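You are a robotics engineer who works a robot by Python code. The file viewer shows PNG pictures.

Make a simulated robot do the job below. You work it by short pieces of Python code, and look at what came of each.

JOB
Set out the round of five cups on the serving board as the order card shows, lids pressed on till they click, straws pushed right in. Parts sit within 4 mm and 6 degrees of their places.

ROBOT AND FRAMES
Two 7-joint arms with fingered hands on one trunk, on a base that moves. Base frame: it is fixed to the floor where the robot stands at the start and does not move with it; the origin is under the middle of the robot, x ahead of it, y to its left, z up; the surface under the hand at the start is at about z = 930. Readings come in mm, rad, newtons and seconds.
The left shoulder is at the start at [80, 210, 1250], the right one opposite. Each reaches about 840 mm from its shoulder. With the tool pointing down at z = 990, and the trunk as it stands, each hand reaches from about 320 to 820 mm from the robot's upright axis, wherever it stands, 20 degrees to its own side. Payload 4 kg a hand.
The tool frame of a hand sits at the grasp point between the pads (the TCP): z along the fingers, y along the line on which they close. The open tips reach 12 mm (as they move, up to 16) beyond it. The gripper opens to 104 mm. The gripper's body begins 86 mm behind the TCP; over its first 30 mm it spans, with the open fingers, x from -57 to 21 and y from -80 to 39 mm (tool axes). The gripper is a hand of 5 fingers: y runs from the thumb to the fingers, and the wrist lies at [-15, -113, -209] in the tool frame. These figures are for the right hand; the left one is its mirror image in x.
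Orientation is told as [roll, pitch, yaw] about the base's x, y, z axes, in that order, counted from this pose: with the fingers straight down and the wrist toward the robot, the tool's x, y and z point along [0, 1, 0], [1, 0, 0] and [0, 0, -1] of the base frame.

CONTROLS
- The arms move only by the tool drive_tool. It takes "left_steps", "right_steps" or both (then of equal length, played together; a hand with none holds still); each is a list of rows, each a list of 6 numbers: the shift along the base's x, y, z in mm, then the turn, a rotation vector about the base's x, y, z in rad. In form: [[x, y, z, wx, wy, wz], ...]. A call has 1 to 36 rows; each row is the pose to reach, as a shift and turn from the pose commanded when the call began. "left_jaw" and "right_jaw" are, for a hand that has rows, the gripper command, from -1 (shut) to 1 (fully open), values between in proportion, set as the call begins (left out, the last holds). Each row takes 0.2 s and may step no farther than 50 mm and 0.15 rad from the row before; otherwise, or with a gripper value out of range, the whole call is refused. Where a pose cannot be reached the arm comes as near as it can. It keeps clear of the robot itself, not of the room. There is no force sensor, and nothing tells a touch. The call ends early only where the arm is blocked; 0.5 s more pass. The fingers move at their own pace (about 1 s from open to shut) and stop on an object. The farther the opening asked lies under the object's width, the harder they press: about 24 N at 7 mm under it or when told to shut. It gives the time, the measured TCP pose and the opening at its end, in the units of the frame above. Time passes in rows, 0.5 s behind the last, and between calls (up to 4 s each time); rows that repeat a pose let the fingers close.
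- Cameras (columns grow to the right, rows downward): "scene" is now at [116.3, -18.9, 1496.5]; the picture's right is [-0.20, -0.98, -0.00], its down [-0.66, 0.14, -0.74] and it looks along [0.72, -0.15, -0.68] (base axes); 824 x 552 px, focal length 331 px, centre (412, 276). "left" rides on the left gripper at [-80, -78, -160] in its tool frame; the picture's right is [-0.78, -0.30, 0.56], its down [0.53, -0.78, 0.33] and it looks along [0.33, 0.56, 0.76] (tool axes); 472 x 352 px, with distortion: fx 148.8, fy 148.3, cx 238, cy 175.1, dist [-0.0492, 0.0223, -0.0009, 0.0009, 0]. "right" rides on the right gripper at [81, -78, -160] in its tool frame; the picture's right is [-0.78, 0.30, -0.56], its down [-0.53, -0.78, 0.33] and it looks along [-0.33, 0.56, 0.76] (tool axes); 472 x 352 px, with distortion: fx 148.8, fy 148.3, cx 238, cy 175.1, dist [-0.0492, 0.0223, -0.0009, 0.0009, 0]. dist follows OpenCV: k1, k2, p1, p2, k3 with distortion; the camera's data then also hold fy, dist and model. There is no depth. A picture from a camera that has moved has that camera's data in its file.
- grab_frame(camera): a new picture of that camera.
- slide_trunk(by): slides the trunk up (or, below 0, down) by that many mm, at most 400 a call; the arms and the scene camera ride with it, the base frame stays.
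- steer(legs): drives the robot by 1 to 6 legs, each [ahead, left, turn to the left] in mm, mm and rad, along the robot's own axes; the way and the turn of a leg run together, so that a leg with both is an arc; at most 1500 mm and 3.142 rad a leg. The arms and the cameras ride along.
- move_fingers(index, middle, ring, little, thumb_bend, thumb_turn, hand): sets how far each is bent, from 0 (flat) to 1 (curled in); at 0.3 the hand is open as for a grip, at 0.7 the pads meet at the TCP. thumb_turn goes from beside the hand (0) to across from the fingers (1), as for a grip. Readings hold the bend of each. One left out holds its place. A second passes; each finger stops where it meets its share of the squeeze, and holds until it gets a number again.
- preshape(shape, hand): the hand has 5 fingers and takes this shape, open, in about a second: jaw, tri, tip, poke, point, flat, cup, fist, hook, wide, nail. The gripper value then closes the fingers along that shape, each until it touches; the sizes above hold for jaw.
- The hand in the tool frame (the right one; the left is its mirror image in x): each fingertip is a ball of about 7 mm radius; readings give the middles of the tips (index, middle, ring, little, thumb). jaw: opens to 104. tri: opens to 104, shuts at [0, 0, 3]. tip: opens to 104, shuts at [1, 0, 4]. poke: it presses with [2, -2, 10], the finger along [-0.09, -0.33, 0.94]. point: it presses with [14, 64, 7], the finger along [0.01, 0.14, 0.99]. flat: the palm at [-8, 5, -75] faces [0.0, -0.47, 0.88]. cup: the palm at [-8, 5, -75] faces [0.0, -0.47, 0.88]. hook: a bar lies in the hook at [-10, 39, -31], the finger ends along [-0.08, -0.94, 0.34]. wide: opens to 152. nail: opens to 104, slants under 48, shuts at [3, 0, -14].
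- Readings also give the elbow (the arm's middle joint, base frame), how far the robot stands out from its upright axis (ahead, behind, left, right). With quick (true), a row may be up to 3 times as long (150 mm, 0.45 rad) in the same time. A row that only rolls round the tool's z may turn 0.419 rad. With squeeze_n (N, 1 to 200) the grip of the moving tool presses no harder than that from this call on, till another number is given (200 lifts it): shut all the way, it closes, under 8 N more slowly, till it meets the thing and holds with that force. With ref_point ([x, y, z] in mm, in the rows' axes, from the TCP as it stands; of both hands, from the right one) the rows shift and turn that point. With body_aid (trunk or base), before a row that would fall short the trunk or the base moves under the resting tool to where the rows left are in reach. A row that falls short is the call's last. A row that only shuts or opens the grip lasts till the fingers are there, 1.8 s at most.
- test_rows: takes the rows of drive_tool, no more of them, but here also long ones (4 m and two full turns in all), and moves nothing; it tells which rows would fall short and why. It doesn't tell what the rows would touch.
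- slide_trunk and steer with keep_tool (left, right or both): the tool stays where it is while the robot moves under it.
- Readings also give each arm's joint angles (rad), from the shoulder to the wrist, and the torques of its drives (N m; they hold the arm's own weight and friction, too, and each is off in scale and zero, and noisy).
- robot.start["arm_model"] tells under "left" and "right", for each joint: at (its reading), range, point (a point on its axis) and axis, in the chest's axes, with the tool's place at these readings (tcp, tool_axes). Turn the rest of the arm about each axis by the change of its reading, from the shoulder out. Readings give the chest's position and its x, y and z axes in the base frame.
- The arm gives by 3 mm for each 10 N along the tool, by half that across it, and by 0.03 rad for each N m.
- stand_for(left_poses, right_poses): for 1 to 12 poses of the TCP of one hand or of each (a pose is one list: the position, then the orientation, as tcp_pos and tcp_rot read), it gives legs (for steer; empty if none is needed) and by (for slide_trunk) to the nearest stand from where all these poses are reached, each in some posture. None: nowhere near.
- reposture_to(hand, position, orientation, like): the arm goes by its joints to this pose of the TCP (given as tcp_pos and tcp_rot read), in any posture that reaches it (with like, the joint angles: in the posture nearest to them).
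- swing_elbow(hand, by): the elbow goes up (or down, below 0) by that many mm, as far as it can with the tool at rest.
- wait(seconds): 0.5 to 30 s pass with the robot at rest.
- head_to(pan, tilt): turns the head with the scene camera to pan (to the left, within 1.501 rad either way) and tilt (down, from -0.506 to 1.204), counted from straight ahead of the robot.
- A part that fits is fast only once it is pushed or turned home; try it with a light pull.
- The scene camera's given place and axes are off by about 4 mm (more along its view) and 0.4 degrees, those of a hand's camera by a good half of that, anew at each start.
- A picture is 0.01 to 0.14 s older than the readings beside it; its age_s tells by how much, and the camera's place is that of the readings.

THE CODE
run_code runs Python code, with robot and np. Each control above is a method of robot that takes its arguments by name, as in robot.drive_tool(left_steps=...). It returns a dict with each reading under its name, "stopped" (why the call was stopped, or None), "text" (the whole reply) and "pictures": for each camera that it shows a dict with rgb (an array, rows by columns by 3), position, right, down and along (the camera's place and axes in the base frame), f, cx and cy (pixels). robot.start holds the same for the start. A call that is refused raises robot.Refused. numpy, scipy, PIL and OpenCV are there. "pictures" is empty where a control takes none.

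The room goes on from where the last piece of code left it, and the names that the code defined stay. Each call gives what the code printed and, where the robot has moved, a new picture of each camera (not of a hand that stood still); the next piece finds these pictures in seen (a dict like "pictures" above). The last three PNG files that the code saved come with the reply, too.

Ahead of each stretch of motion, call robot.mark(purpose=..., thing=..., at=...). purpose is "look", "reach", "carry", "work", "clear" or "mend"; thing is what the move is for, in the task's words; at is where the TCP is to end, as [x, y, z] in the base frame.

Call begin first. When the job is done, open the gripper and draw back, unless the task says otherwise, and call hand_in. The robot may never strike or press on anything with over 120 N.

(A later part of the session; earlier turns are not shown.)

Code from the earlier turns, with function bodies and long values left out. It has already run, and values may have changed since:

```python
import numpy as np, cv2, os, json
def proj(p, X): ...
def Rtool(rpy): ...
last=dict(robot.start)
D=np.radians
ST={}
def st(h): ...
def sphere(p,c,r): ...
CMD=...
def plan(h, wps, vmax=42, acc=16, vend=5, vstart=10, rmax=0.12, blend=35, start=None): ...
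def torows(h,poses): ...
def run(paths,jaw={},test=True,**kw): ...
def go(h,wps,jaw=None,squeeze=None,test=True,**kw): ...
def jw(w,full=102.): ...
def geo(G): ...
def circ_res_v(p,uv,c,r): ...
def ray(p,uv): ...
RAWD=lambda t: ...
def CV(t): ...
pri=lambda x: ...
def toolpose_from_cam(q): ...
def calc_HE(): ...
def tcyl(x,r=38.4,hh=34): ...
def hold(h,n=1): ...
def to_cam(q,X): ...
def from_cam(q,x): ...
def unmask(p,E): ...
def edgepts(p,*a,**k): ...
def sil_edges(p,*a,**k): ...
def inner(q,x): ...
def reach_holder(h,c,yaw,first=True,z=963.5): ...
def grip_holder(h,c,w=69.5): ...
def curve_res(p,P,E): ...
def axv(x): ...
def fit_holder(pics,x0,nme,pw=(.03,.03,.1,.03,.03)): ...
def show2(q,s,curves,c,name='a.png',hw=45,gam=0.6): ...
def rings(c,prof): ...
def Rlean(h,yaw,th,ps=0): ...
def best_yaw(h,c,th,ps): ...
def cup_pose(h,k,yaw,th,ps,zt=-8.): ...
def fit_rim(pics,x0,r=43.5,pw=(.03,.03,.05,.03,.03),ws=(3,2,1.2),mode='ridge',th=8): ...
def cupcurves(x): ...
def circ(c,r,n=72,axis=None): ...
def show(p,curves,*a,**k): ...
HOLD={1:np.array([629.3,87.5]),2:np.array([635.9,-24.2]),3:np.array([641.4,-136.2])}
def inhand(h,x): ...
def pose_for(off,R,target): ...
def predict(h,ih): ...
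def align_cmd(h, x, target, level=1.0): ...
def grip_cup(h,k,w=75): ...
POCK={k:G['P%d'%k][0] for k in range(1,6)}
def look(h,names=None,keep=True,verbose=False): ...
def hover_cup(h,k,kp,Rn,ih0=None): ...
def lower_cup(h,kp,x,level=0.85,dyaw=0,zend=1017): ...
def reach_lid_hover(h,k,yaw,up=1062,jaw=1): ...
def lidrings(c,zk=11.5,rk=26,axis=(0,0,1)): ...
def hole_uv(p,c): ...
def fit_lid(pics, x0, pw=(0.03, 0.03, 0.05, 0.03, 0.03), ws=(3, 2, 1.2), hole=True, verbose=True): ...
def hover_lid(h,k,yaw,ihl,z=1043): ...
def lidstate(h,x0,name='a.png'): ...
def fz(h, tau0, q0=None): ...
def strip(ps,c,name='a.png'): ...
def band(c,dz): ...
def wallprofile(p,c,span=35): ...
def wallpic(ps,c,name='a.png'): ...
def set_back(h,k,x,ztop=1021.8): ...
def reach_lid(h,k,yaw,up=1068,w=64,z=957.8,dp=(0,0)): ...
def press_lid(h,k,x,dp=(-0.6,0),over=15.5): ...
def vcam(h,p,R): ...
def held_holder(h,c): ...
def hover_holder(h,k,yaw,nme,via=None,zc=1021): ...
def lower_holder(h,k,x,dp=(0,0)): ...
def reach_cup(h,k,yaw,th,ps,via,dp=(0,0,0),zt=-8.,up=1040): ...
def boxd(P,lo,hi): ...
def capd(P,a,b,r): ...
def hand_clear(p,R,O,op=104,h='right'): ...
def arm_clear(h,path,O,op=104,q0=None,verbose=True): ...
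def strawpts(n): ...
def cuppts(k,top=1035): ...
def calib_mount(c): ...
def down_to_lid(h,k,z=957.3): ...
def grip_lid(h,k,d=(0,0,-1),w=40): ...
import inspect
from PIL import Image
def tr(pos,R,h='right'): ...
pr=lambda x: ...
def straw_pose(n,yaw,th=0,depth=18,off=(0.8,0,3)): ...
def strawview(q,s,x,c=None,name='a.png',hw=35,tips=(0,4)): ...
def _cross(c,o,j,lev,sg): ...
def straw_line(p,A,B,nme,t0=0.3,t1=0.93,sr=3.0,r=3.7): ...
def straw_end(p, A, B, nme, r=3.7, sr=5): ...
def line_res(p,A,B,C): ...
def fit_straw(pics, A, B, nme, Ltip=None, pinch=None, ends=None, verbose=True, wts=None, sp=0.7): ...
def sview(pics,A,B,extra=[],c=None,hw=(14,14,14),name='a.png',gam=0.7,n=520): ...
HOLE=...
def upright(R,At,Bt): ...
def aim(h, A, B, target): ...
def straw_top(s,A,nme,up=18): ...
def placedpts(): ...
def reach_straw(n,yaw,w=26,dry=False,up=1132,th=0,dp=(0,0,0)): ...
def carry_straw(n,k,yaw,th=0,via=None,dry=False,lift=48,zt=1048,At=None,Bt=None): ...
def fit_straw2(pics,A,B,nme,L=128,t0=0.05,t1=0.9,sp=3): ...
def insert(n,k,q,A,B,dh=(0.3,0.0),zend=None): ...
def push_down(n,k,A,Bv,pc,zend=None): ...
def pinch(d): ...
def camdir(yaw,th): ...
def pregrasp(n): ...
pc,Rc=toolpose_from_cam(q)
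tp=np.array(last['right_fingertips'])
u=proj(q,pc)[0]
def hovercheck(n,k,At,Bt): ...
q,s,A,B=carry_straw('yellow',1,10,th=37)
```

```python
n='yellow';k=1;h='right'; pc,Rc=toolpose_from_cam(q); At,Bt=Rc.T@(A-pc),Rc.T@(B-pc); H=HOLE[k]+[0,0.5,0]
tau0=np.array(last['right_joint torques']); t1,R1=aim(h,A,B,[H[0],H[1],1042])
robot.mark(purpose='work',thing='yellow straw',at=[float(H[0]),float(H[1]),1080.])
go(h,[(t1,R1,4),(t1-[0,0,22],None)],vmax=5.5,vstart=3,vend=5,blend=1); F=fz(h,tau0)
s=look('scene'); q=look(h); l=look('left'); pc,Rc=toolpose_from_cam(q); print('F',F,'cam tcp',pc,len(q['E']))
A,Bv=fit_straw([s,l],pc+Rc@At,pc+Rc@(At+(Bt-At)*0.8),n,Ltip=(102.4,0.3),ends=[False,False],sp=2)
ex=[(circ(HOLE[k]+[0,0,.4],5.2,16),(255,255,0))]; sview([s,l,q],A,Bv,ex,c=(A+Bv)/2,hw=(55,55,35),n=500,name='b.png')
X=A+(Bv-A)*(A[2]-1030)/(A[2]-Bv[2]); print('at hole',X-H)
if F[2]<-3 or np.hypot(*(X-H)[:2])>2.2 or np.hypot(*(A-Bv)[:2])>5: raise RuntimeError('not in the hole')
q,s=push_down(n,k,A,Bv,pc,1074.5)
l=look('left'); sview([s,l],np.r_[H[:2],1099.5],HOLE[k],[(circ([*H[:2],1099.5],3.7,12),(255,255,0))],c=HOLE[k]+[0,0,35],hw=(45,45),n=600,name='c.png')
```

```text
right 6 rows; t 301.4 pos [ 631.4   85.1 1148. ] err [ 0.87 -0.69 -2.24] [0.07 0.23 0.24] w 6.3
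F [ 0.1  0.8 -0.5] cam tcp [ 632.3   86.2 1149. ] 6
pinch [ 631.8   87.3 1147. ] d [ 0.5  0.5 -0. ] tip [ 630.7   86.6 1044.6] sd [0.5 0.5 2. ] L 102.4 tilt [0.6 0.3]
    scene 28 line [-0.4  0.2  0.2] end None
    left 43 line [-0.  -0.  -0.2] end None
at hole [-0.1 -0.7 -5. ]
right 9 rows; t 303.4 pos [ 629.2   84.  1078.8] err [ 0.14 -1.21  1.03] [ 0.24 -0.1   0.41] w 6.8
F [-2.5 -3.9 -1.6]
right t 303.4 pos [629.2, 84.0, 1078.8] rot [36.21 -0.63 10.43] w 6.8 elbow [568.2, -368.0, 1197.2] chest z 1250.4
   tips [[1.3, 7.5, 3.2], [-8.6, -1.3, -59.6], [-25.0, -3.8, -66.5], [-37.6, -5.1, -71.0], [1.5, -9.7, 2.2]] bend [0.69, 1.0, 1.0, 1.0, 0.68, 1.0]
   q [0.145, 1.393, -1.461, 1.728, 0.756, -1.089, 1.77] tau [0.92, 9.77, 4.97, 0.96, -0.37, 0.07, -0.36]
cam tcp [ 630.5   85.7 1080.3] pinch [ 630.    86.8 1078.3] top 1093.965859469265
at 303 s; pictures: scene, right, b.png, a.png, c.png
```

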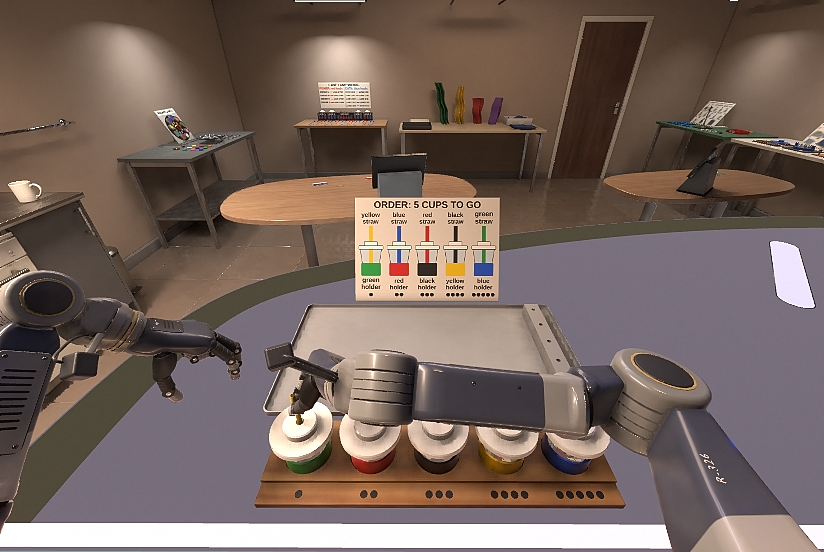

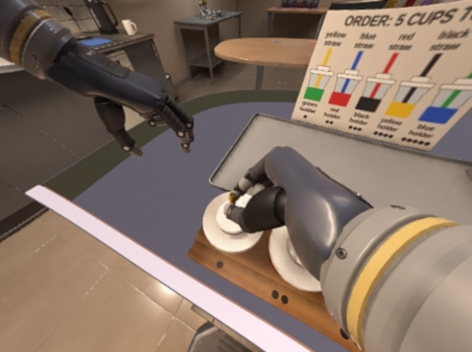

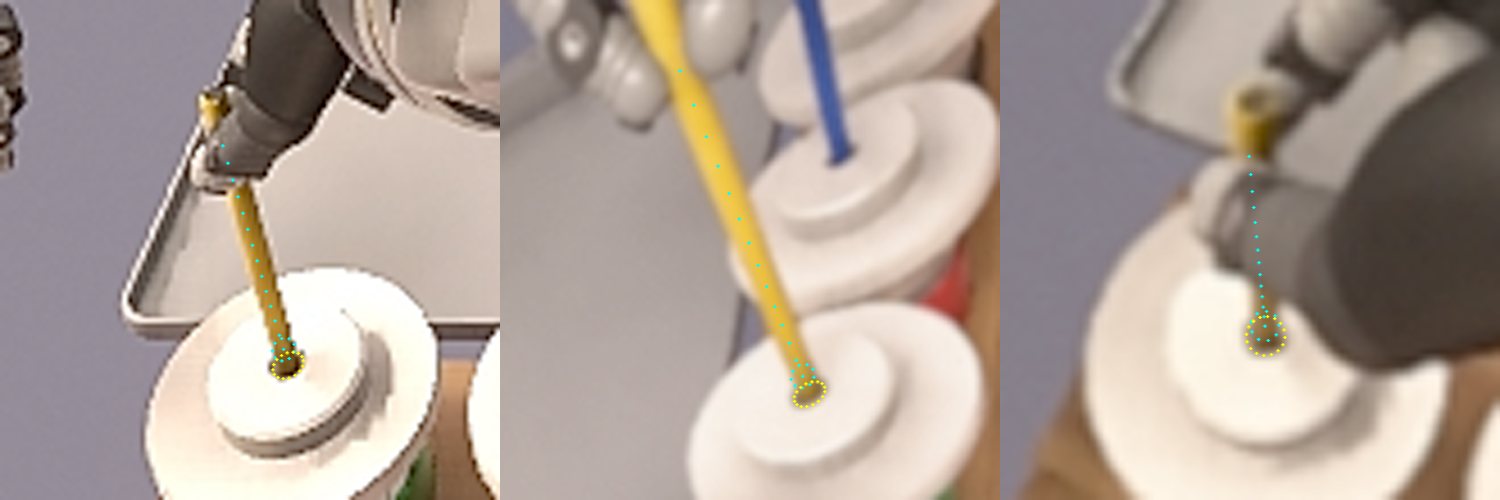

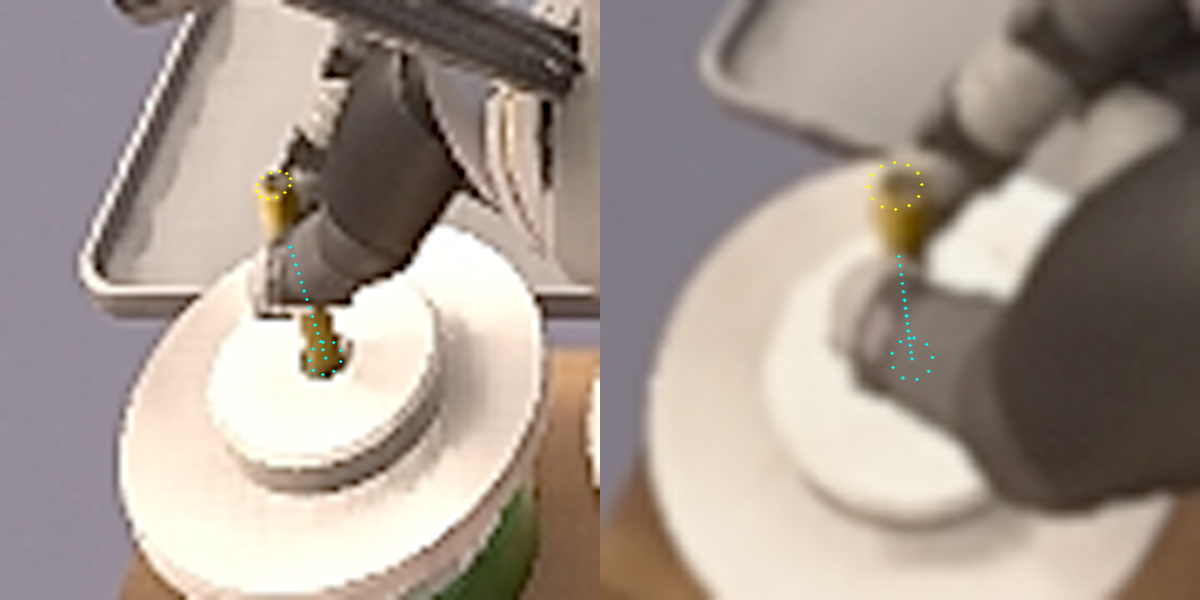

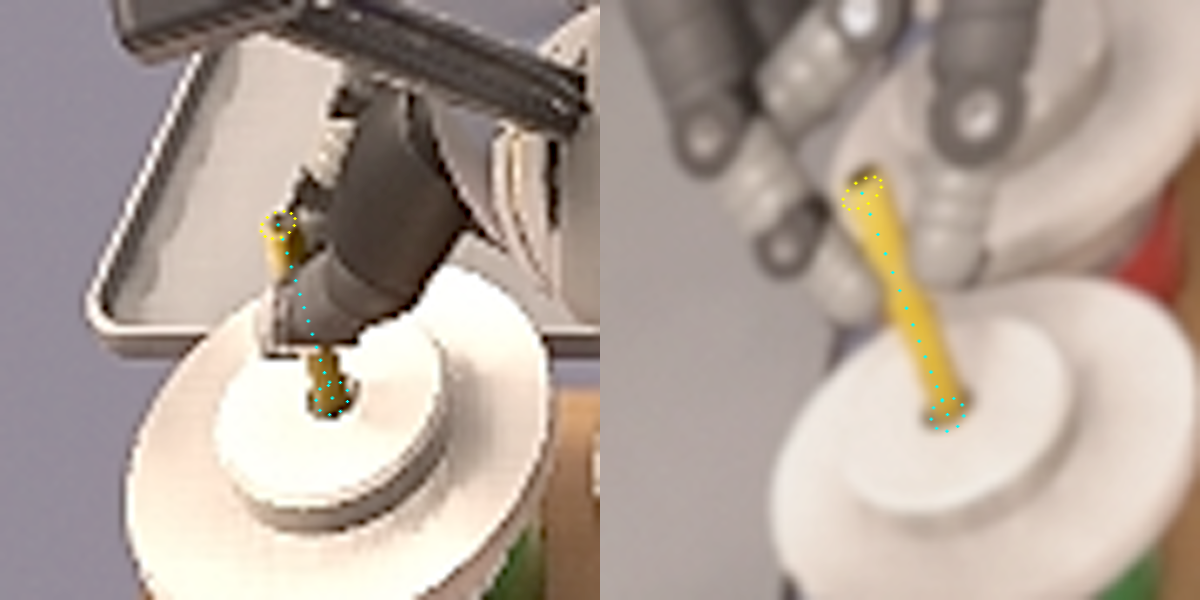

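```python
h='right'; p=CMD[h][0]; end=np.array([640.,-500,1170]); Re=Rlean(h,45,10)
path=hold(h)+plan(h,[([p[0],p[1],1160],None),(end,Re)],vmax=42,blend=22,vend=6,vstart=10)
O=np.vstack([np.linspace(HOLE[k],HOLE[k]+[0,0,66],10) for k in (2,3,4,5)])
w1,w2,_=arm_clear(h,path,O,50); w3,_,_=arm_clear(h,path,np.linspace(HOLE[1],HOLE[1]+[0,0,66],10),50)
assert w1[0]>10 and w2[0]>30 and w3[0]>5
robot.mark(purpose='clear',thing='yellow straw',at=[float(v) for v in end])
run({h:path},{h:jw(50)},squeeze_n=200); st(h)
s=look('scene'); q=look(h); l=look('left')
show(s,[],(240,370,640,520),4,'a.png',gam=0.8);
```

```text
hand clearance (np.float64(18.3), 'curled', 0, [629.0, 85.0, 1078.0]) forearm (np.float64(58.4), 0, [569.0, -364.0, 1196.0]) end q [1.31, 1.43, -0.89, 1.29, 1.81, -1.81, -0.6]
hand clearance (np.float64(18.9), 'fingers', 0, [629.0, 85.0, 1078.0]) forearm (np.float64(175.3), 0, [569.0, -364.0, 1196.0]) end q [1.31, 1.43, -0.89, 1.29, 1.81, -1.81, -0.6]
right 19 rows; t 309.2 pos [ 640.5 -500.  1168.8] err [ 0.5  0.  -1.2] [0.34 0.51 0.09] w 51.7
right t 309.2 pos [640.5, -500.0, 1168.8] rot [10.6   0.11 45.09] w 51.7 elbow [343.9, -604.1, 1198.9] chest z 1251.3
   tips [[-0.3, 32.7, 4.1], [-8.3, -3.0, -46.8], [-25.3, -7.4, -54.9], [-36.0, -7.4, -61.1], [0.0, -33.4, 3.4]] bend [0.5, 0.93, 0.95, 0.96, 0.5, 1.0]
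   q [1.326, 1.445, -0.913, 1.304, 1.843, -1.792, -0.593] tau [1.43, 12.29, 6.03, 1.35, 0.42, 0.61, -0.15]
at 309 s; pictures: scene, right, a.png
```

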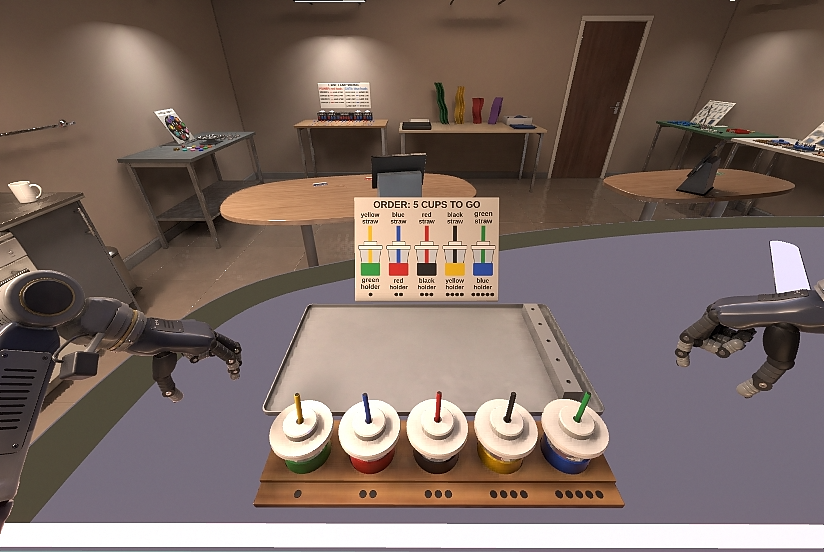

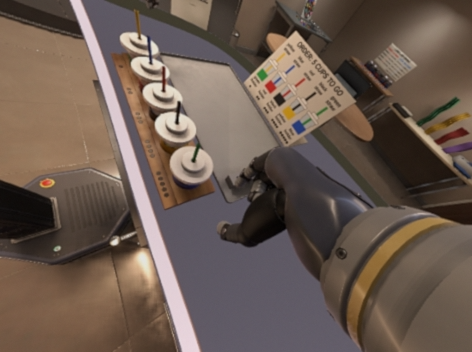

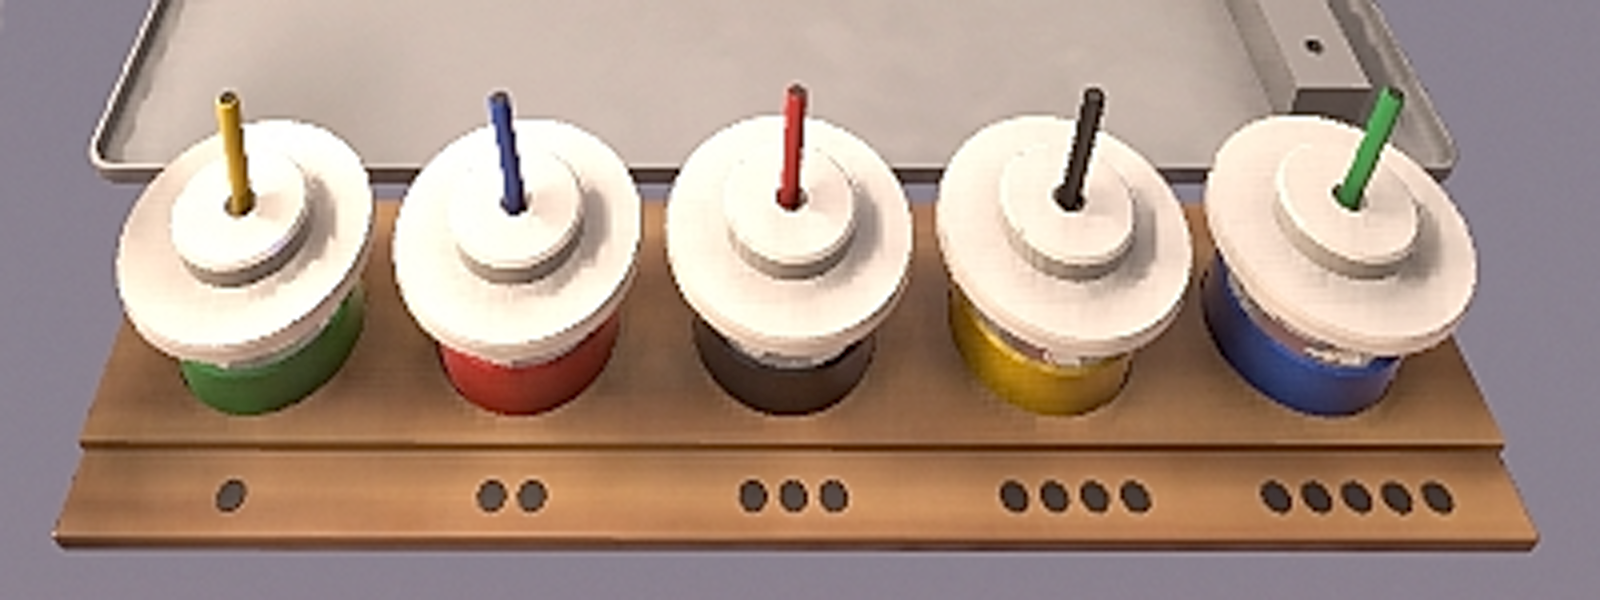

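```python
print(len(q['E']),len(l['E']),len(s['E']))
names={1:'yellow',2:'blue',3:'red',4:'black',5:'green'}; cur=[]
for k in range(1,6):
    P=[s,l] if k<=2 else [s,q]
    x=fit_lid(P,[*HOLE[k][:2],1022.8,0,0],pw=(.05,.05,.1,.05,.05),hole=False,verbose=False)
    xs=fit_lid([s],[*HOLE[k][:2],1022.8,0,0],pw=(.05,.05,10,5,5),hole=False,verbose=False)
    A,B=fit_straw(P,HOLE[k]+[0,0,64],HOLE[k]+[0,0,4],names[k],Ltip=(60,0.3),ends=[False,False],sp=5,verbose=False)
    d=(A-B)/(A-B)[2]; A=B+d*(1099-B[2]); bot=B+d*(949-B[2])
    print(k,'lid',x,'scene only',xs[:2],'off pocket',xs[:2]-POCK[k][:2],'| straw tilt',np.degrees(d[:2]),'top off lid axis',A[:2]-xs[:2],'foot',bot[:2]-xs[:2])
    cur+=[circ(A,3.7,12),np.linspace(A,B,5)]
a=show(s,cur,(270,380,610,440),4.6,None,dot=True,gam=0.8); Image.fromarray(a).save('a.png')
show(q,cur+[circ([*HOLE[k][:2],1022.8],49.6,60) for k in range(1,6)],(100,0,240,215),5,'b.png',dot=True,gam=0.8)
show(s,[circ([*POCK[k][:2],950.4],41,70) for k in range(1,6)]+[(circ([*HOLD[k],979.7],38.5,60),(255,255,0)) for k in range(1,6)],(260,420,620,490),4.4,'c.png',dot=True,gam=0.7);
```

```text
14 7 15
1 lid [ 630.6   84.4 1022.9   -0.7    0.4] scene only [630.7  84.3] off pocket [-1.1 -2. ] | straw tilt [ 0.4 -4.4] top off lid axis [ 0.7 -5.4] foot [-0.2  6.2]
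2 lid [ 636.6  -26.2 1023.1   -0.9    1. ] scene only [636.9 -26.3] off pocket [-0.1 -0.8] | straw tilt [-0.8  1.8] top off lid axis [-0.8  2.7] foot [ 1.3 -2.2]
3 lid [ 644.3 -137.  1023.1    0.2   -0.9] scene only [ 644.4 -136.9] off pocket [2.  0.5] | straw tilt [-2.1  0.5] top off lid axis [-0.3  0.9] foot [ 5.2 -0.3]
4 lid [ 649.  -249.1 1023.4    0.1   -0.7] scene only [ 649.4 -249.2] off pocket [1.6 0.1] | straw tilt [ 0.1 -0.3] top off lid axis [-0.4 -0.2] foot [-0.8  0.7]
5 lid [ 655.3 -362.2 1023.3    0.3   -0.6] scene only [ 655.6 -362.4] off pocket [ 2.5 -1.2] | straw tilt [ 0.6 -0.2] top off lid axis [-0.1  0.6] foot [-1.8  1.3]
at 309 s; pictures: a.png, b.png, c.png
```

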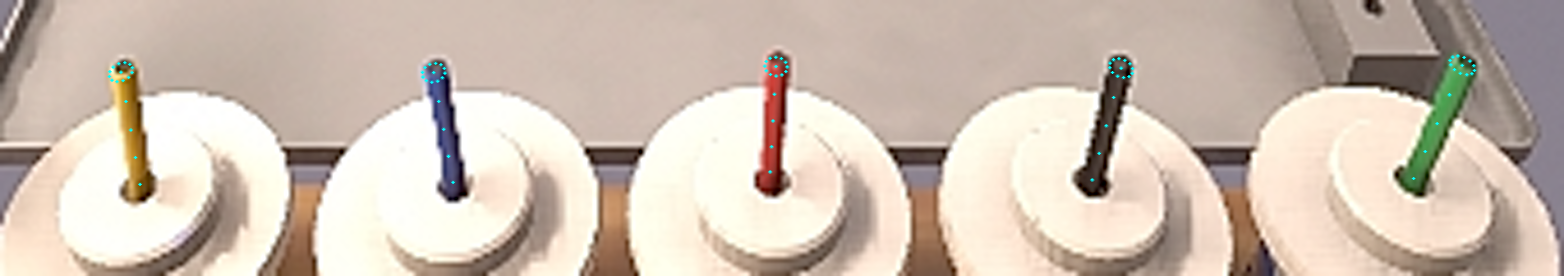

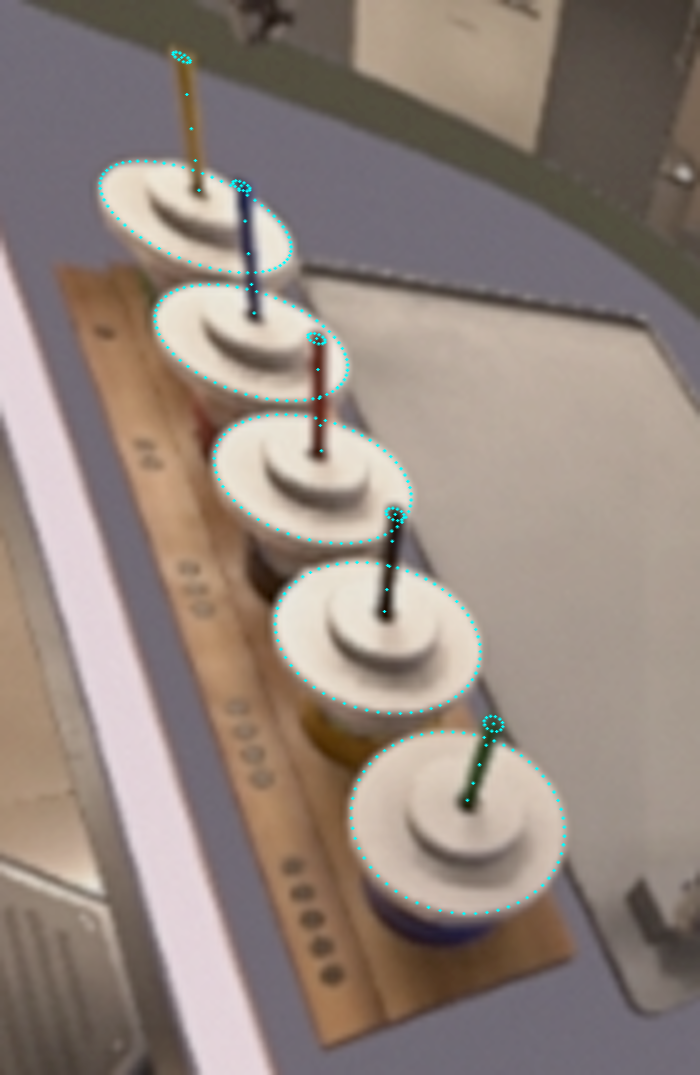

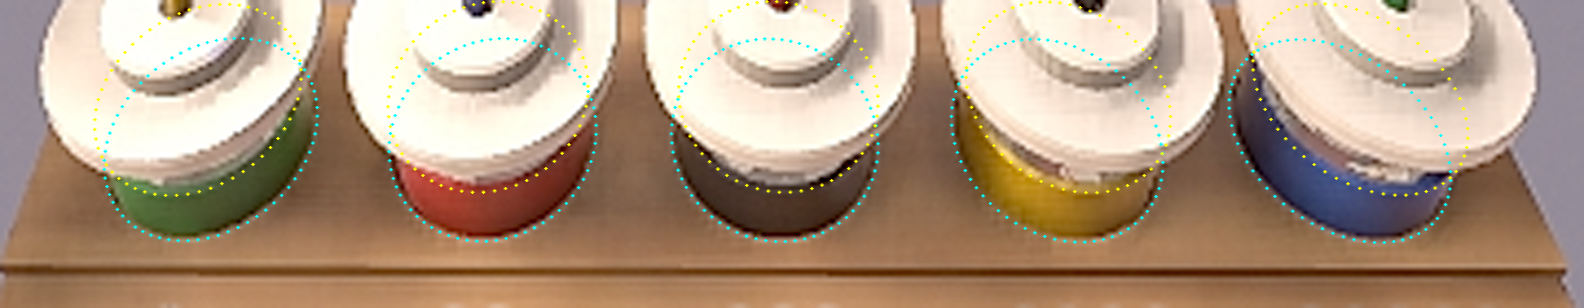

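```python
def lean(k,P,t0=0.04,t1=0.9):
    out=[]; rows=[]; rhs=[]
    c0=fit_lid([s],[*HOLE[k][:2],1022.8,0,0],pw=(.05,.05,10,5,5),hole=False,verbose=False)
    for p in P:
        c=fit_lid([p],[*c0[:2],1022.8,0,0],pw=(.05,.05,10,5,5),hole=False,verbose=False)
        A=np.r_[c[:2],1099.]; B=np.r_[c[:2],1035.]
        if k==1: A=A+[0,-4,0]
        C,T,W=straw_line(p,A,B,names[k],t0,t1,2.0); H_,W_=p['rgb'].shape[:2]
        if len(C)<5: continue
        ok=(C[:,1]>4)&(np.abs(W-np.median(W))<0.5); C,T=C[ok],T[ok]
        A=np.r_[c[:2],1099.]; nr=np.cross(A-p['position'],B-p['position']); nr/=np.linalg.norm(nr)
        Pt=A+(B-A)*T[:,None]; rs=(ray(p,C)@nr)*np.linalg.norm(Pt-p['position'],axis=1); co=np.polyfit(T,rs,1)
        print('  ',k,p['cam'],'n',np.round(nr[:2],2).tolist(),'top %.1f hole %.1f'%(co[1],co[0]+co[1]),'rms %.2f'%np.std(rs-np.polyval(co,T)),len(C),'T %.2f-%.2f'%(T.min(),T.max()),'lid',c[:2])
        for t_,r_ in zip(T,rs): rows.append(np.r_[nr[:2]*(1-t_),nr[:2]*t_]); rhs.append(r_)
    x=np.linalg.lstsq(np.array(rows),np.array(rhs),rcond=None)[0]; top,hol=x[:2],x[2:]
    print(k,names[k],'top',top,'hole',hol,'foot',hol+(hol-top)*86/64,'tilt',np.degrees((top-hol)/64)); return top,hol,c0
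LE={k:lean(k,[s,l,q] if k<=3 else [s,q]) for k in range(1,6)}
ims=[]
for k in range(1,6):
    c=np.r_[LE[k][2][:2],1035.4]; u=proj(s,c)[0]; ims.append(show(s,[circ(c,5.2,14)],(u[0]-9,u[1]-14,u[0]+9,u[1]+8),17,None,dot=True,gam=0.8)[:370,:300])
Image.fromarray(np.hstack(ims)).save('a.png')
```

```text
1 scene n [-0.53, 0.85] top -4.9 hole -0.4 rms 0.20 18 T 0.04-0.90 lid [630.7  84.3]
   1 left n [0.91, 0.41] top -2.0 hole -0.2 rms 0.13 26 T 0.04-0.90 lid [631.   84.4]
   1 right n [-0.99, 0.13] top -2.2 hole 0.1 rms 0.17 18 T 0.04-0.81 lid [630.7  84.8]
1 yellow top [ 0.9 -5.7] hole [-0.1 -0.5] foot [-1.3  6.6] tilt [ 0.8 -4.7]
   2 scene n [-0.26, 0.97] top 2.8 hole 0.6 rms 0.23 16 T 0.14-0.90 lid [637.  -26.3]
   2 left n [0.96, 0.28] top 0.4 hole 0.4 rms 0.08 30 T 0.04-0.90 lid [636.9 -27. ]
   2 right n [-0.99, 0.17] top 0.2 hole -1.4 rms 0.45 17 T 0.04-0.90 lid [637.  -26.2]
2 blue top [-0.1  2.5] hole [0.6 0.6] foot [ 1.6 -2.1] tilt [-0.7  1.8]
   3 scene n [0.07, 1.0] top 1.0 hole 0.6 rms 0.29 18 T 0.04-0.90 lid [ 644.4 -136.9]
   3 left n [0.97, 0.23] top 0.5 hole 0.9 rms 0.03 8 T 0.72-0.90 lid [ 644.8 -139.5]
   3 right n [-0.97, 0.23] top 0.1 hole -1.7 rms 0.49 15 T 0.04-0.90 lid [ 644.2 -136.6]
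3 red top [0.4 1.1] hole [1.2 0.3] foot [ 2.3 -0.8] tilt [-0.8  0.7]
   4 scene n [0.38, 0.93] top -0.2 hole -0.1 rms 0.09 18 T 0.04-0.85 lid [ 649.4 -249.2]
   4 right n [-0.94, 0.33] top -0.5 hole 0.4 rms 0.22 13 T 0.04-0.83 lid [ 649.1 -248.7]
4 black top [ 0.4 -0.4] hole [-0.4  0. ] foot [-1.5  0.6] tilt [ 0.7 -0.4]
   5 scene n [0.59, 0.81] top 0.5 hole 0.2 rms 0.07 20 T 0.04-0.90 lid [ 655.6 -362.4]
   5 right n [-0.84, 0.54] top 0.1 hole 0.6 rms 0.15 12 T 0.04-0.90 lid [ 655.3 -361.9]
5 green top [0.2 0.5] hole [-0.4  0.6] foot [-1.1  0.7] tilt [ 0.5 -0.1]
at 309 s; pictures: a.png
```

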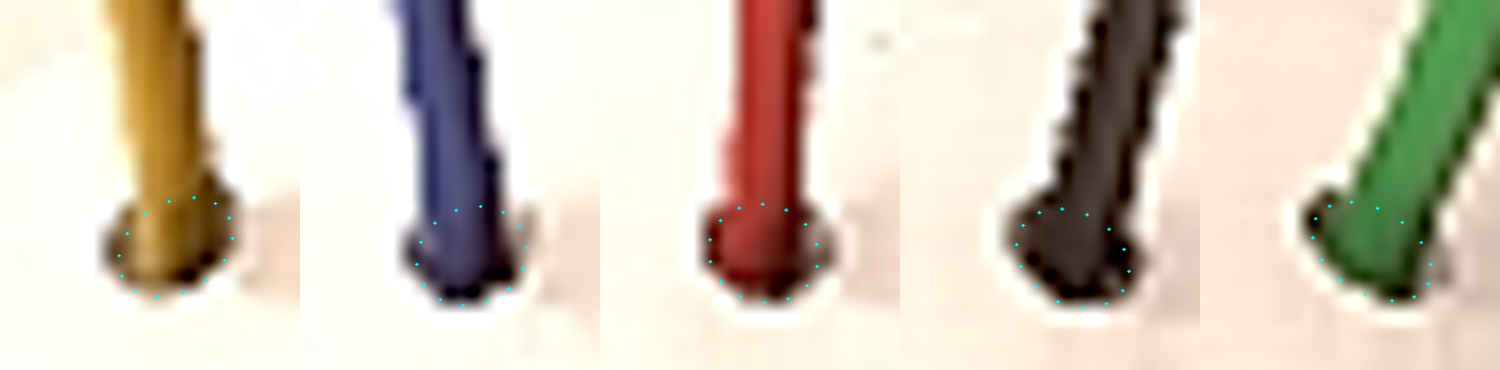

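```python
h='left'; st(h); tp=np.array(last['left_fingertips']); print(CMD[h][0])
G=(tp[0]+tp[1])/2-[0,5.3,0]; print('groove',G)
Rn=Rtool([0,0,D(-82)]); c1=LE[1][2][:2]
now=np.r_[c1+LE[1][0]*0.84,1088]; want=np.r_[c1+[0,2.2],1088]
t0=now+[0,-9,0]-Rn@G; t1=want+[0,-1.0,0]-Rn@G; p=CMD[h][0]
path=plan(h,[([p[0]-5,p[1]-15,1130],None),([t0[0],t0[1],1130],Rn),(t0,None,12)],vmax=30,blend=16,vend=4)
print(np.array([a for a,b in path]).round(),t1)
print(robot.test_rows(left_steps=torows(h,path+[(t1,Rn)]))['text'][:400])
arm_clear(h,path,np.linspace(np.r_[c1,1035],np.r_[c1+LE[1][0],1099],12),67); arm_clear(h,path+[(t1,Rn)],np.vstack([np.linspace(HOLE[k],HOLE[k]+[0,0,66],10) for k in (2,3)]),67)
```

```text
left t 309.2 pos [666.5, 249.1, 1073.9] rot [  0.06   0.17 -49.85] w 67.3 elbow [367.2, 334.2, 1094.8] chest z 1251.3
   tips [[-8.1, 40.1, 4.1], [8.3, 41.2, 4.0], [24.6, -6.9, -54.8], [37.2, -8.4, -61.8], [0.4, -42.8, 2.5]] bend [0.44, 0.44, 0.95, 0.96, 0.45, 0.99]
   q [1.023, 1.073, -0.721, 1.445, 1.346, -1.78, -0.761] tau [-1.54, 10.13, 6.2, 1.6, 0.41, 0.38, 0.08]
[ 665.  250. 1075.]
groove [ 0.1 35.4  4. ]
[[ 664.  246. 1091.]
 [ 661.  238. 1118.]
 [ 656.  219. 1130.]
 [ 649.  192. 1130.]
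 [ 642.  165. 1130.]
 [ 635.  138. 1130.]
 [ 629.  114. 1129.]
 [ 627.  107. 1123.]
 [ 626.  106. 1113.]
 [ 626.  106. 1102.]
 [ 626.  106. 1092.]] [ 625.6  120.5 1092. ]
every row is in reach
left fingertips at the last pose, as now bent (base frame): [[623.0, 79.0, 1088.0], [640.0, 81.0, 1088.0], [649.0, 131.0, 1147.0], [661.0, 134.0, 1154.0], [620.0, 162.0, 1089.0]]
hand clearance (np.float64(2.1), 'fingers', 9, [626.0, 106.0, 1102.0]) forearm (np.float64(178.5), 10, [420.0, 303.0, 1098.0]) end q [0.79, 1.09, -0.77, 1.6, 1.55, -1.89, -0.81]
hand clearance (np.float64(78.5), 'fingers', 8, [626.0, 106.0, 1113.0]) forearm (np.float64(262.0), 10, [420.0, 303.0, 1098.0]) end q [0.82, 1.09, -0.76, 1.58, 1.55, -1.91, -0.85]
at 309 s; pictures: scene
```

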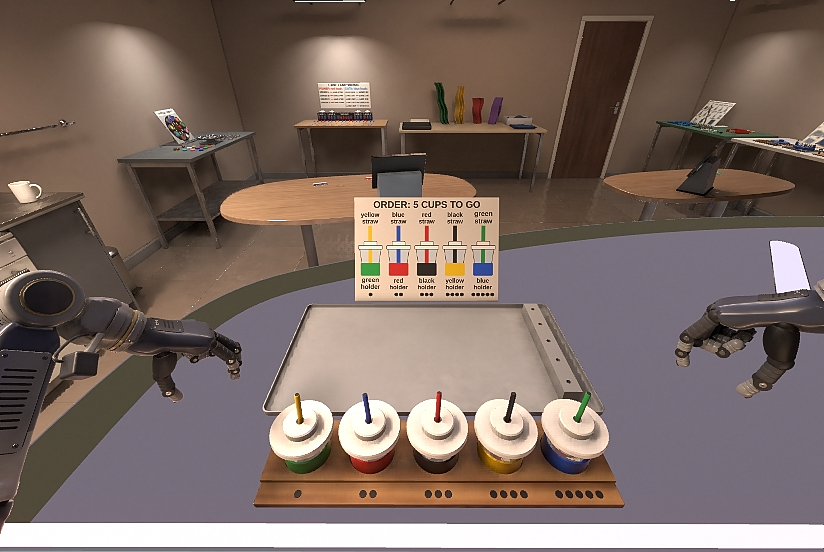

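```python
t0=now+[0,-13,0]-Rn@G
path=plan(h,[([p[0]-5,p[1]-15,1130],None),([t0[0],t0[1],1130],Rn),(t0,None,12)],vmax=30,blend=16,vend=4)
robot.mark(purpose='mend',thing='yellow straw',at=[float(v) for v in t1])
run({h:path}); st(h)
s=look('scene'); l=look('left'); q=look('right'); pc,Rc=toolpose_from_cam(l); tp=np.array(last['left_fingertips'])
print('cam tcp',pc,len(l['E']),'groove',pc+Rc@G,'straw',now)
def nview():
    cs=lambda p:[(sphere(p,pc+Rc@tp[i],6.8),(255,255,0)) for i in (0,1)]+[np.linspace(np.r_[c1,1035],np.r_[c1,1099],8)]
    ims=[]
    for p_,w in ((s,32),(l,32),(q,26)):
        u=proj(p_,np.r_[c1,1072])[0]; ims.append(show(p_,cs(p_),(u[0]-w,u[1]-w,u[0]+w,u[1]+w),520/(2*w),None,dot=True,gam=0.7))
    m=min(i.shape[0] for i in ims); Image.fromarray(np.hstack([i[:m] for i in ims])).save('a.png')
nview()
```

```text
left 11 rows; t 312.4 pos [ 626.7  103.4 1091.3] err [ 0.34  1.89 -0.75] [0.   0.   0.12] w 67.3
left t 312.4 pos [626.7, 103.4, 1091.3] rot [  0.     0.   -81.88] w 67.3 elbow [407.1, 337.3, 1133.9] chest z 1248.4
   tips [[-8.1, 40.1, 4.1], [8.3, 41.2, 4.0], [24.6, -6.9, -54.8], [37.2, -8.4, -61.8], [0.4, -42.8, 2.5]] bend [0.44, 0.44, 0.95, 0.96, 0.45, 0.99]
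   q [0.913, 1.222, -0.988, 1.613, 1.719, -1.719, -0.805] tau [-1.45, 9.25, 7.43, 0.19, 0.53, 0.28, 0.09]
cam tcp [ 627.1  100.8 1092. ] 10 groove [ 632.1   65.8 1087.8] straw [ 631.4   79.5 1088. ]
at 312 s; pictures: scene, left, a.png
```

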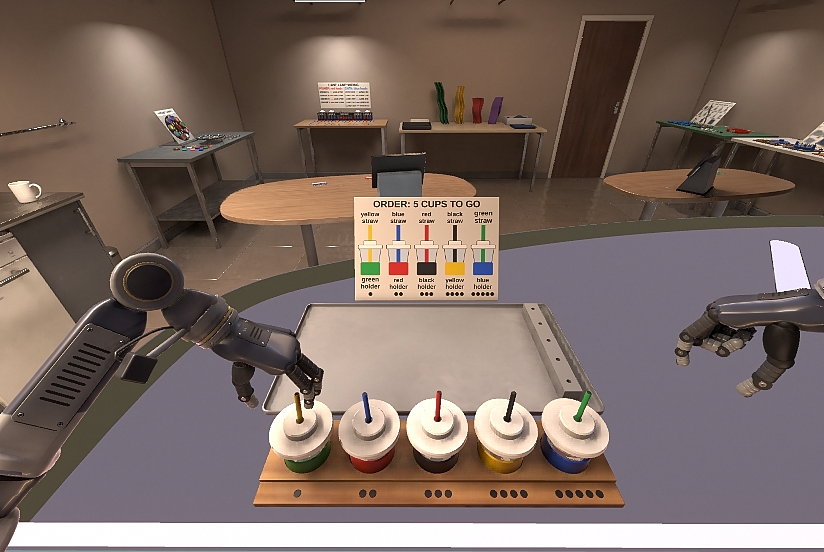

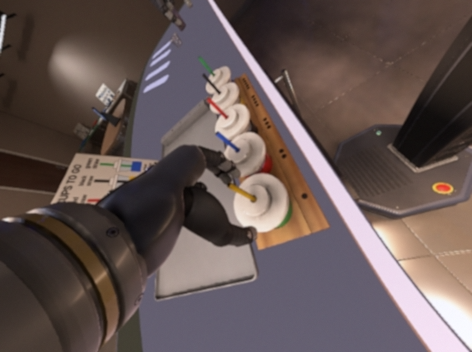

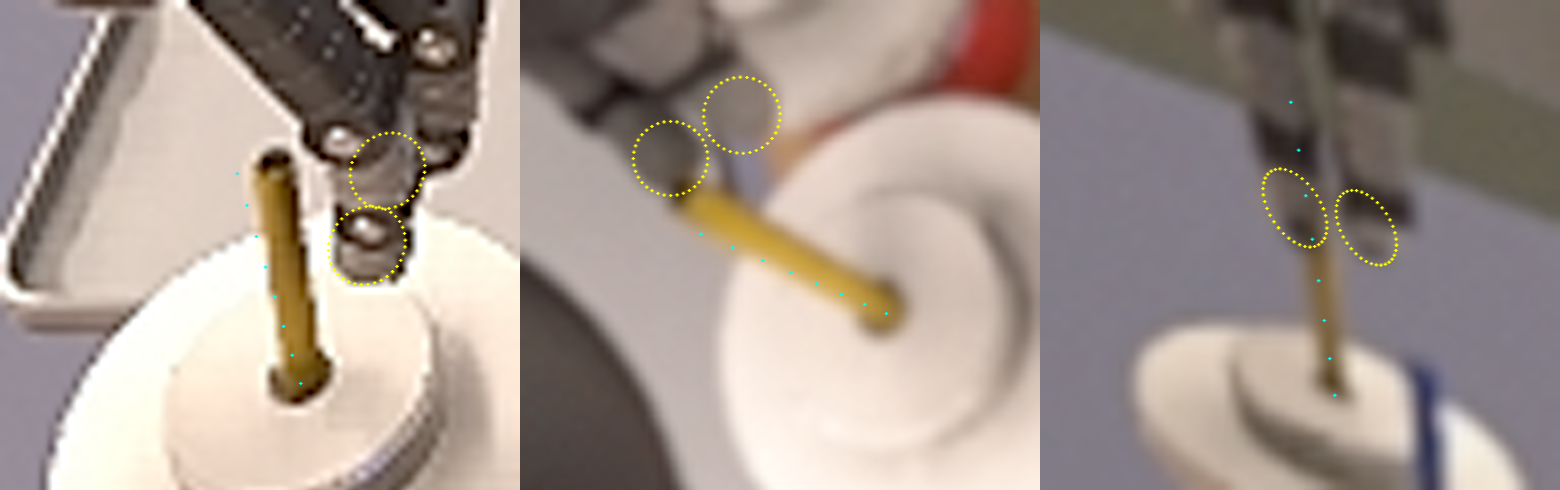

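```python
go(h,[(CMD[h][0]+[-1.0,18.5,0],None)],vmax=5,vstart=5,vend=2,acc=2)
s=look('scene'); l=look('left'); q=look('right'); pc,Rc=toolpose_from_cam(l); print('cam tcp',pc,'groove',pc+Rc@G)
src=inspect.getsource(lean).replace("if k==1: A=A+[0,-4,0]","pass"); exec(src)
r1=lean(1,[s,l,q],t0=0.35); nview()
```

```text
left 5 rows; t 313.6 pos [ 625.7  120.3 1092.7] err [0.34 0.29 0.65] [0.   0.   0.12] w 67.3
cam tcp [ 626.3  118.7 1093.8] groove [ 631.4   83.7 1089.7]
   1 scene n [-0.53, 0.85] top 3.0 hole 0.7 rms 0.30 11 T 0.40-0.90 lid [630.7  84.3]
   1 left n [0.73, 0.68] top 1.9 hole 1.0 rms 0.05 11 T 0.35-0.90 lid [630.7  82.7]
   1 right n [-0.99, 0.13] top 0.9 hole -0.2 rms 0.21 11 T 0.35-0.81 lid [630.8  84.6]
1 yellow top [-0.5  3.2] hole [0.4 1. ] foot [ 1.5 -1.9] tilt [-0.8  2. ]
at 314 s; pictures: scene, left, a.png
```

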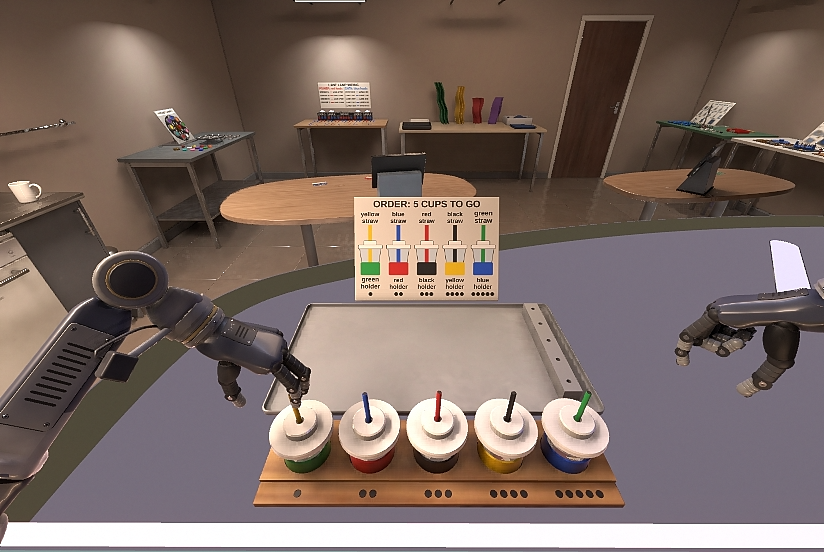

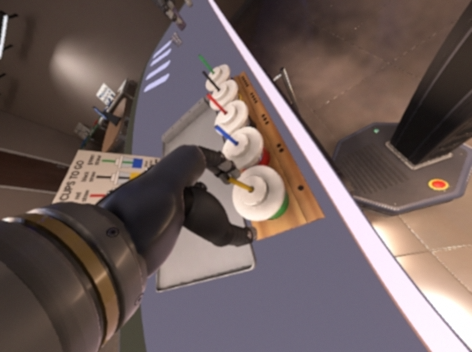

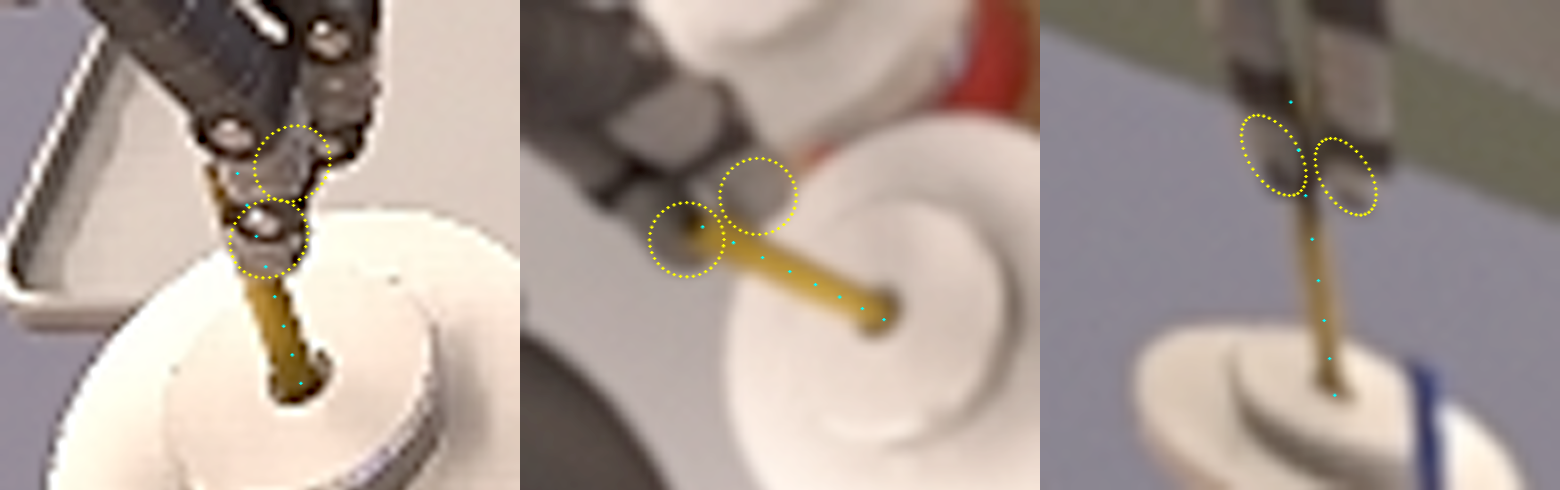

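```python
p=CMD[h][0]; end=np.array([635.,265,1140])
robot.mark(purpose='clear',thing='yellow straw',at=[float(v) for v in end])
go(h,[(p+[0.5,-12,2],None,6),([p[0]+0.5,p[1]-12,1138],None,20),(end,Rtool([0,0,D(-60)]))],vmax=34,blend=9,vstart=4,vend=6)
s=look('scene'); l=look('left'); q=look('right'); st('left'); st('right')
LE={k:lean(k,[s,l,q] if k<=3 else [s,q]) for k in range(1,6)}
for k in range(1,6):
    x=fit_lid([s,l] if k<=2 else [s,q],[*LE[k][2][:2],1022.8,0,0],pw=(.05,.05,.1,.05,.05),hole=False,verbose=False); print(k,'lid',x,'off pocket',LE[k][2][:2]-POCK[k][:2])
show(s,[circ(np.r_[LE[k][2][:2]+LE[k][0],1099],3.7,10) for k in range(1,6)],(240,370,640,520),4,'a.png',dot=True,gam=0.8);
```

```text
left 11 rows; t 316.4 pos [ 634.4  265.  1139.2] err [-0.6  0.  -0.8] [ 0.21 -0.01 -0.05] w 67.3
left t 316.4 pos [634.4, 265.0, 1139.2] rot [  0.11   0.17 -60.05] w 67.3 elbow [337.8, 381.8, 1178.3] chest z 1248.6
   tips [[-8.1, 40.1, 4.1], [8.3, 41.2, 4.0], [24.6, -6.9, -54.8], [37.2, -8.4, -61.8], [0.4, -42.8, 2.5]] bend [0.44, 0.44, 0.95, 0.96, 0.45, 0.99]
   q [1.183, 1.381, -0.923, 1.372, 1.775, -1.768, -0.86] tau [-1.32, 10.64, 7.4, 0.8, 0.44, 0.32, 0.12]
right t 316.4 pos [641.7, -499.6, 1168.1] rot [10.6   0.11 45.09] w 51.7 elbow [348.8, -608.1, 1201.5] chest z 1248.6
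   tips [[-0.3, 32.7, 4.1], [-8.3, -3.0, -46.8], [-25.3, -7.4, -54.9], [-36.0, -7.4, -61.1], [0.0, -33.4, 3.4]] bend [0.5, 0.93, 0.95, 0.96, 0.5, 1.0]
   q [1.323, 1.449, -0.913, 1.302, 1.845, -1.792, -0.59] tau [1.03, 12.98, 5.89, 1.48, 0.52, 0.52, -0.22]
   1 scene n [-0.53, 0.85] top 1.3 hole -0.1 rms 0.16 19 T 0.04-0.90 lid [630.7  84.3]
   1 left n [0.89, 0.45] top 0.7 hole 0.0 rms 0.06 16 T 0.04-0.90 lid [630.3  84.2]
   1 right n [-0.99, 0.13] top -0.2 hole 0.1 rms 0.17 17 T 0.04-0.73 lid [630.5  84.3]
1 yellow top [0.2 1.5] hole [-0.  -0.1] foot [-0.3 -2.2] tilt [0.2 1.4]
   2 scene n [-0.26, 0.97] top 2.4 hole 0.7 rms 0.14 15 T 0.19-0.90 lid [637.1 -26.3]
   2 left n [0.94, 0.33] top 0.5 hole 0.8 rms 0.09 17 T 0.04-0.90 lid [636.6 -26.4]
   2 right n [-0.99, 0.17] top 0.1 hole -0.6 rms 0.43 18 T 0.04-0.90 lid [636.7 -26.4]
2 blue top [-0.   2.2] hole [0.6 0.9] foot [ 1.5 -0.9] tilt [-0.6  1.2]
   3 scene n [0.07, 1.0] top 0.9 hole 0.6 rms 0.27 18 T 0.04-0.90 lid [ 644.5 -136.9]
   3 left n [0.96, 0.27] top 1.1 hole 0.6 rms 0.11 18 T 0.04-0.90 lid [ 644.2 -136.5]
   3 right n [-0.97, 0.23] top 0.7 hole -1.1 rms 0.26 13 T 0.04-0.90 lid [ 644. -137.]
3 red top [0.2 1.2] hole [0.8 0.4] foot [ 1.7 -0.8] tilt [-0.5  0.7]
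   4 scene n [0.38, 0.93] top -0.2 hole -0.3 rms 0.11 18 T 0.04-0.85 lid [ 649.5 -249.1]
   4 right n [-0.94, 0.33] top -0.0 hole 0.5 rms 0.17 13 T 0.04-0.83 lid [ 649.1 -249.1]
4 black top [-0.  -0.2] hole [-0.6 -0.1] foot [-1.3  0.1] tilt [ 0.5 -0.1]
   5 scene n [0.59, 0.81] top 0.6 hole 0.3 rms 0.09 20 T 0.04-0.90 lid [ 655.6 -362.3]
   5 right n [-0.84, 0.54] top 0.0 hole 0.4 rms 0.14 12 T 0.04-0.90 lid [ 655.1 -362.2]
5 green top [0.3 0.5] hole [-0.2  0.5] foot [-0.8  0.4] tilt [0.4 0. ]
1 lid [ 630.4   84.1 1023.2    0.1   -0.3] off pocket [-1.1 -2. ]
2 lid [ 636.7  -26.4 1023.4    0.1   -0.9] off pocket [-0.  -0.8]
3 lid [ 644.3 -137.  1022.9   -0.2   -1.1] off pocket [2.1 0.5]
4 lid [ 649.3 -249.2 1023.     0.4   -0.8] off pocket [1.8 0.1]
5 lid [ 655.3 -362.2 1023.1   -0.2   -0.3] off pocket [ 2.6 -1.2]
at 316 s; pictures: scene, left, a.png
```

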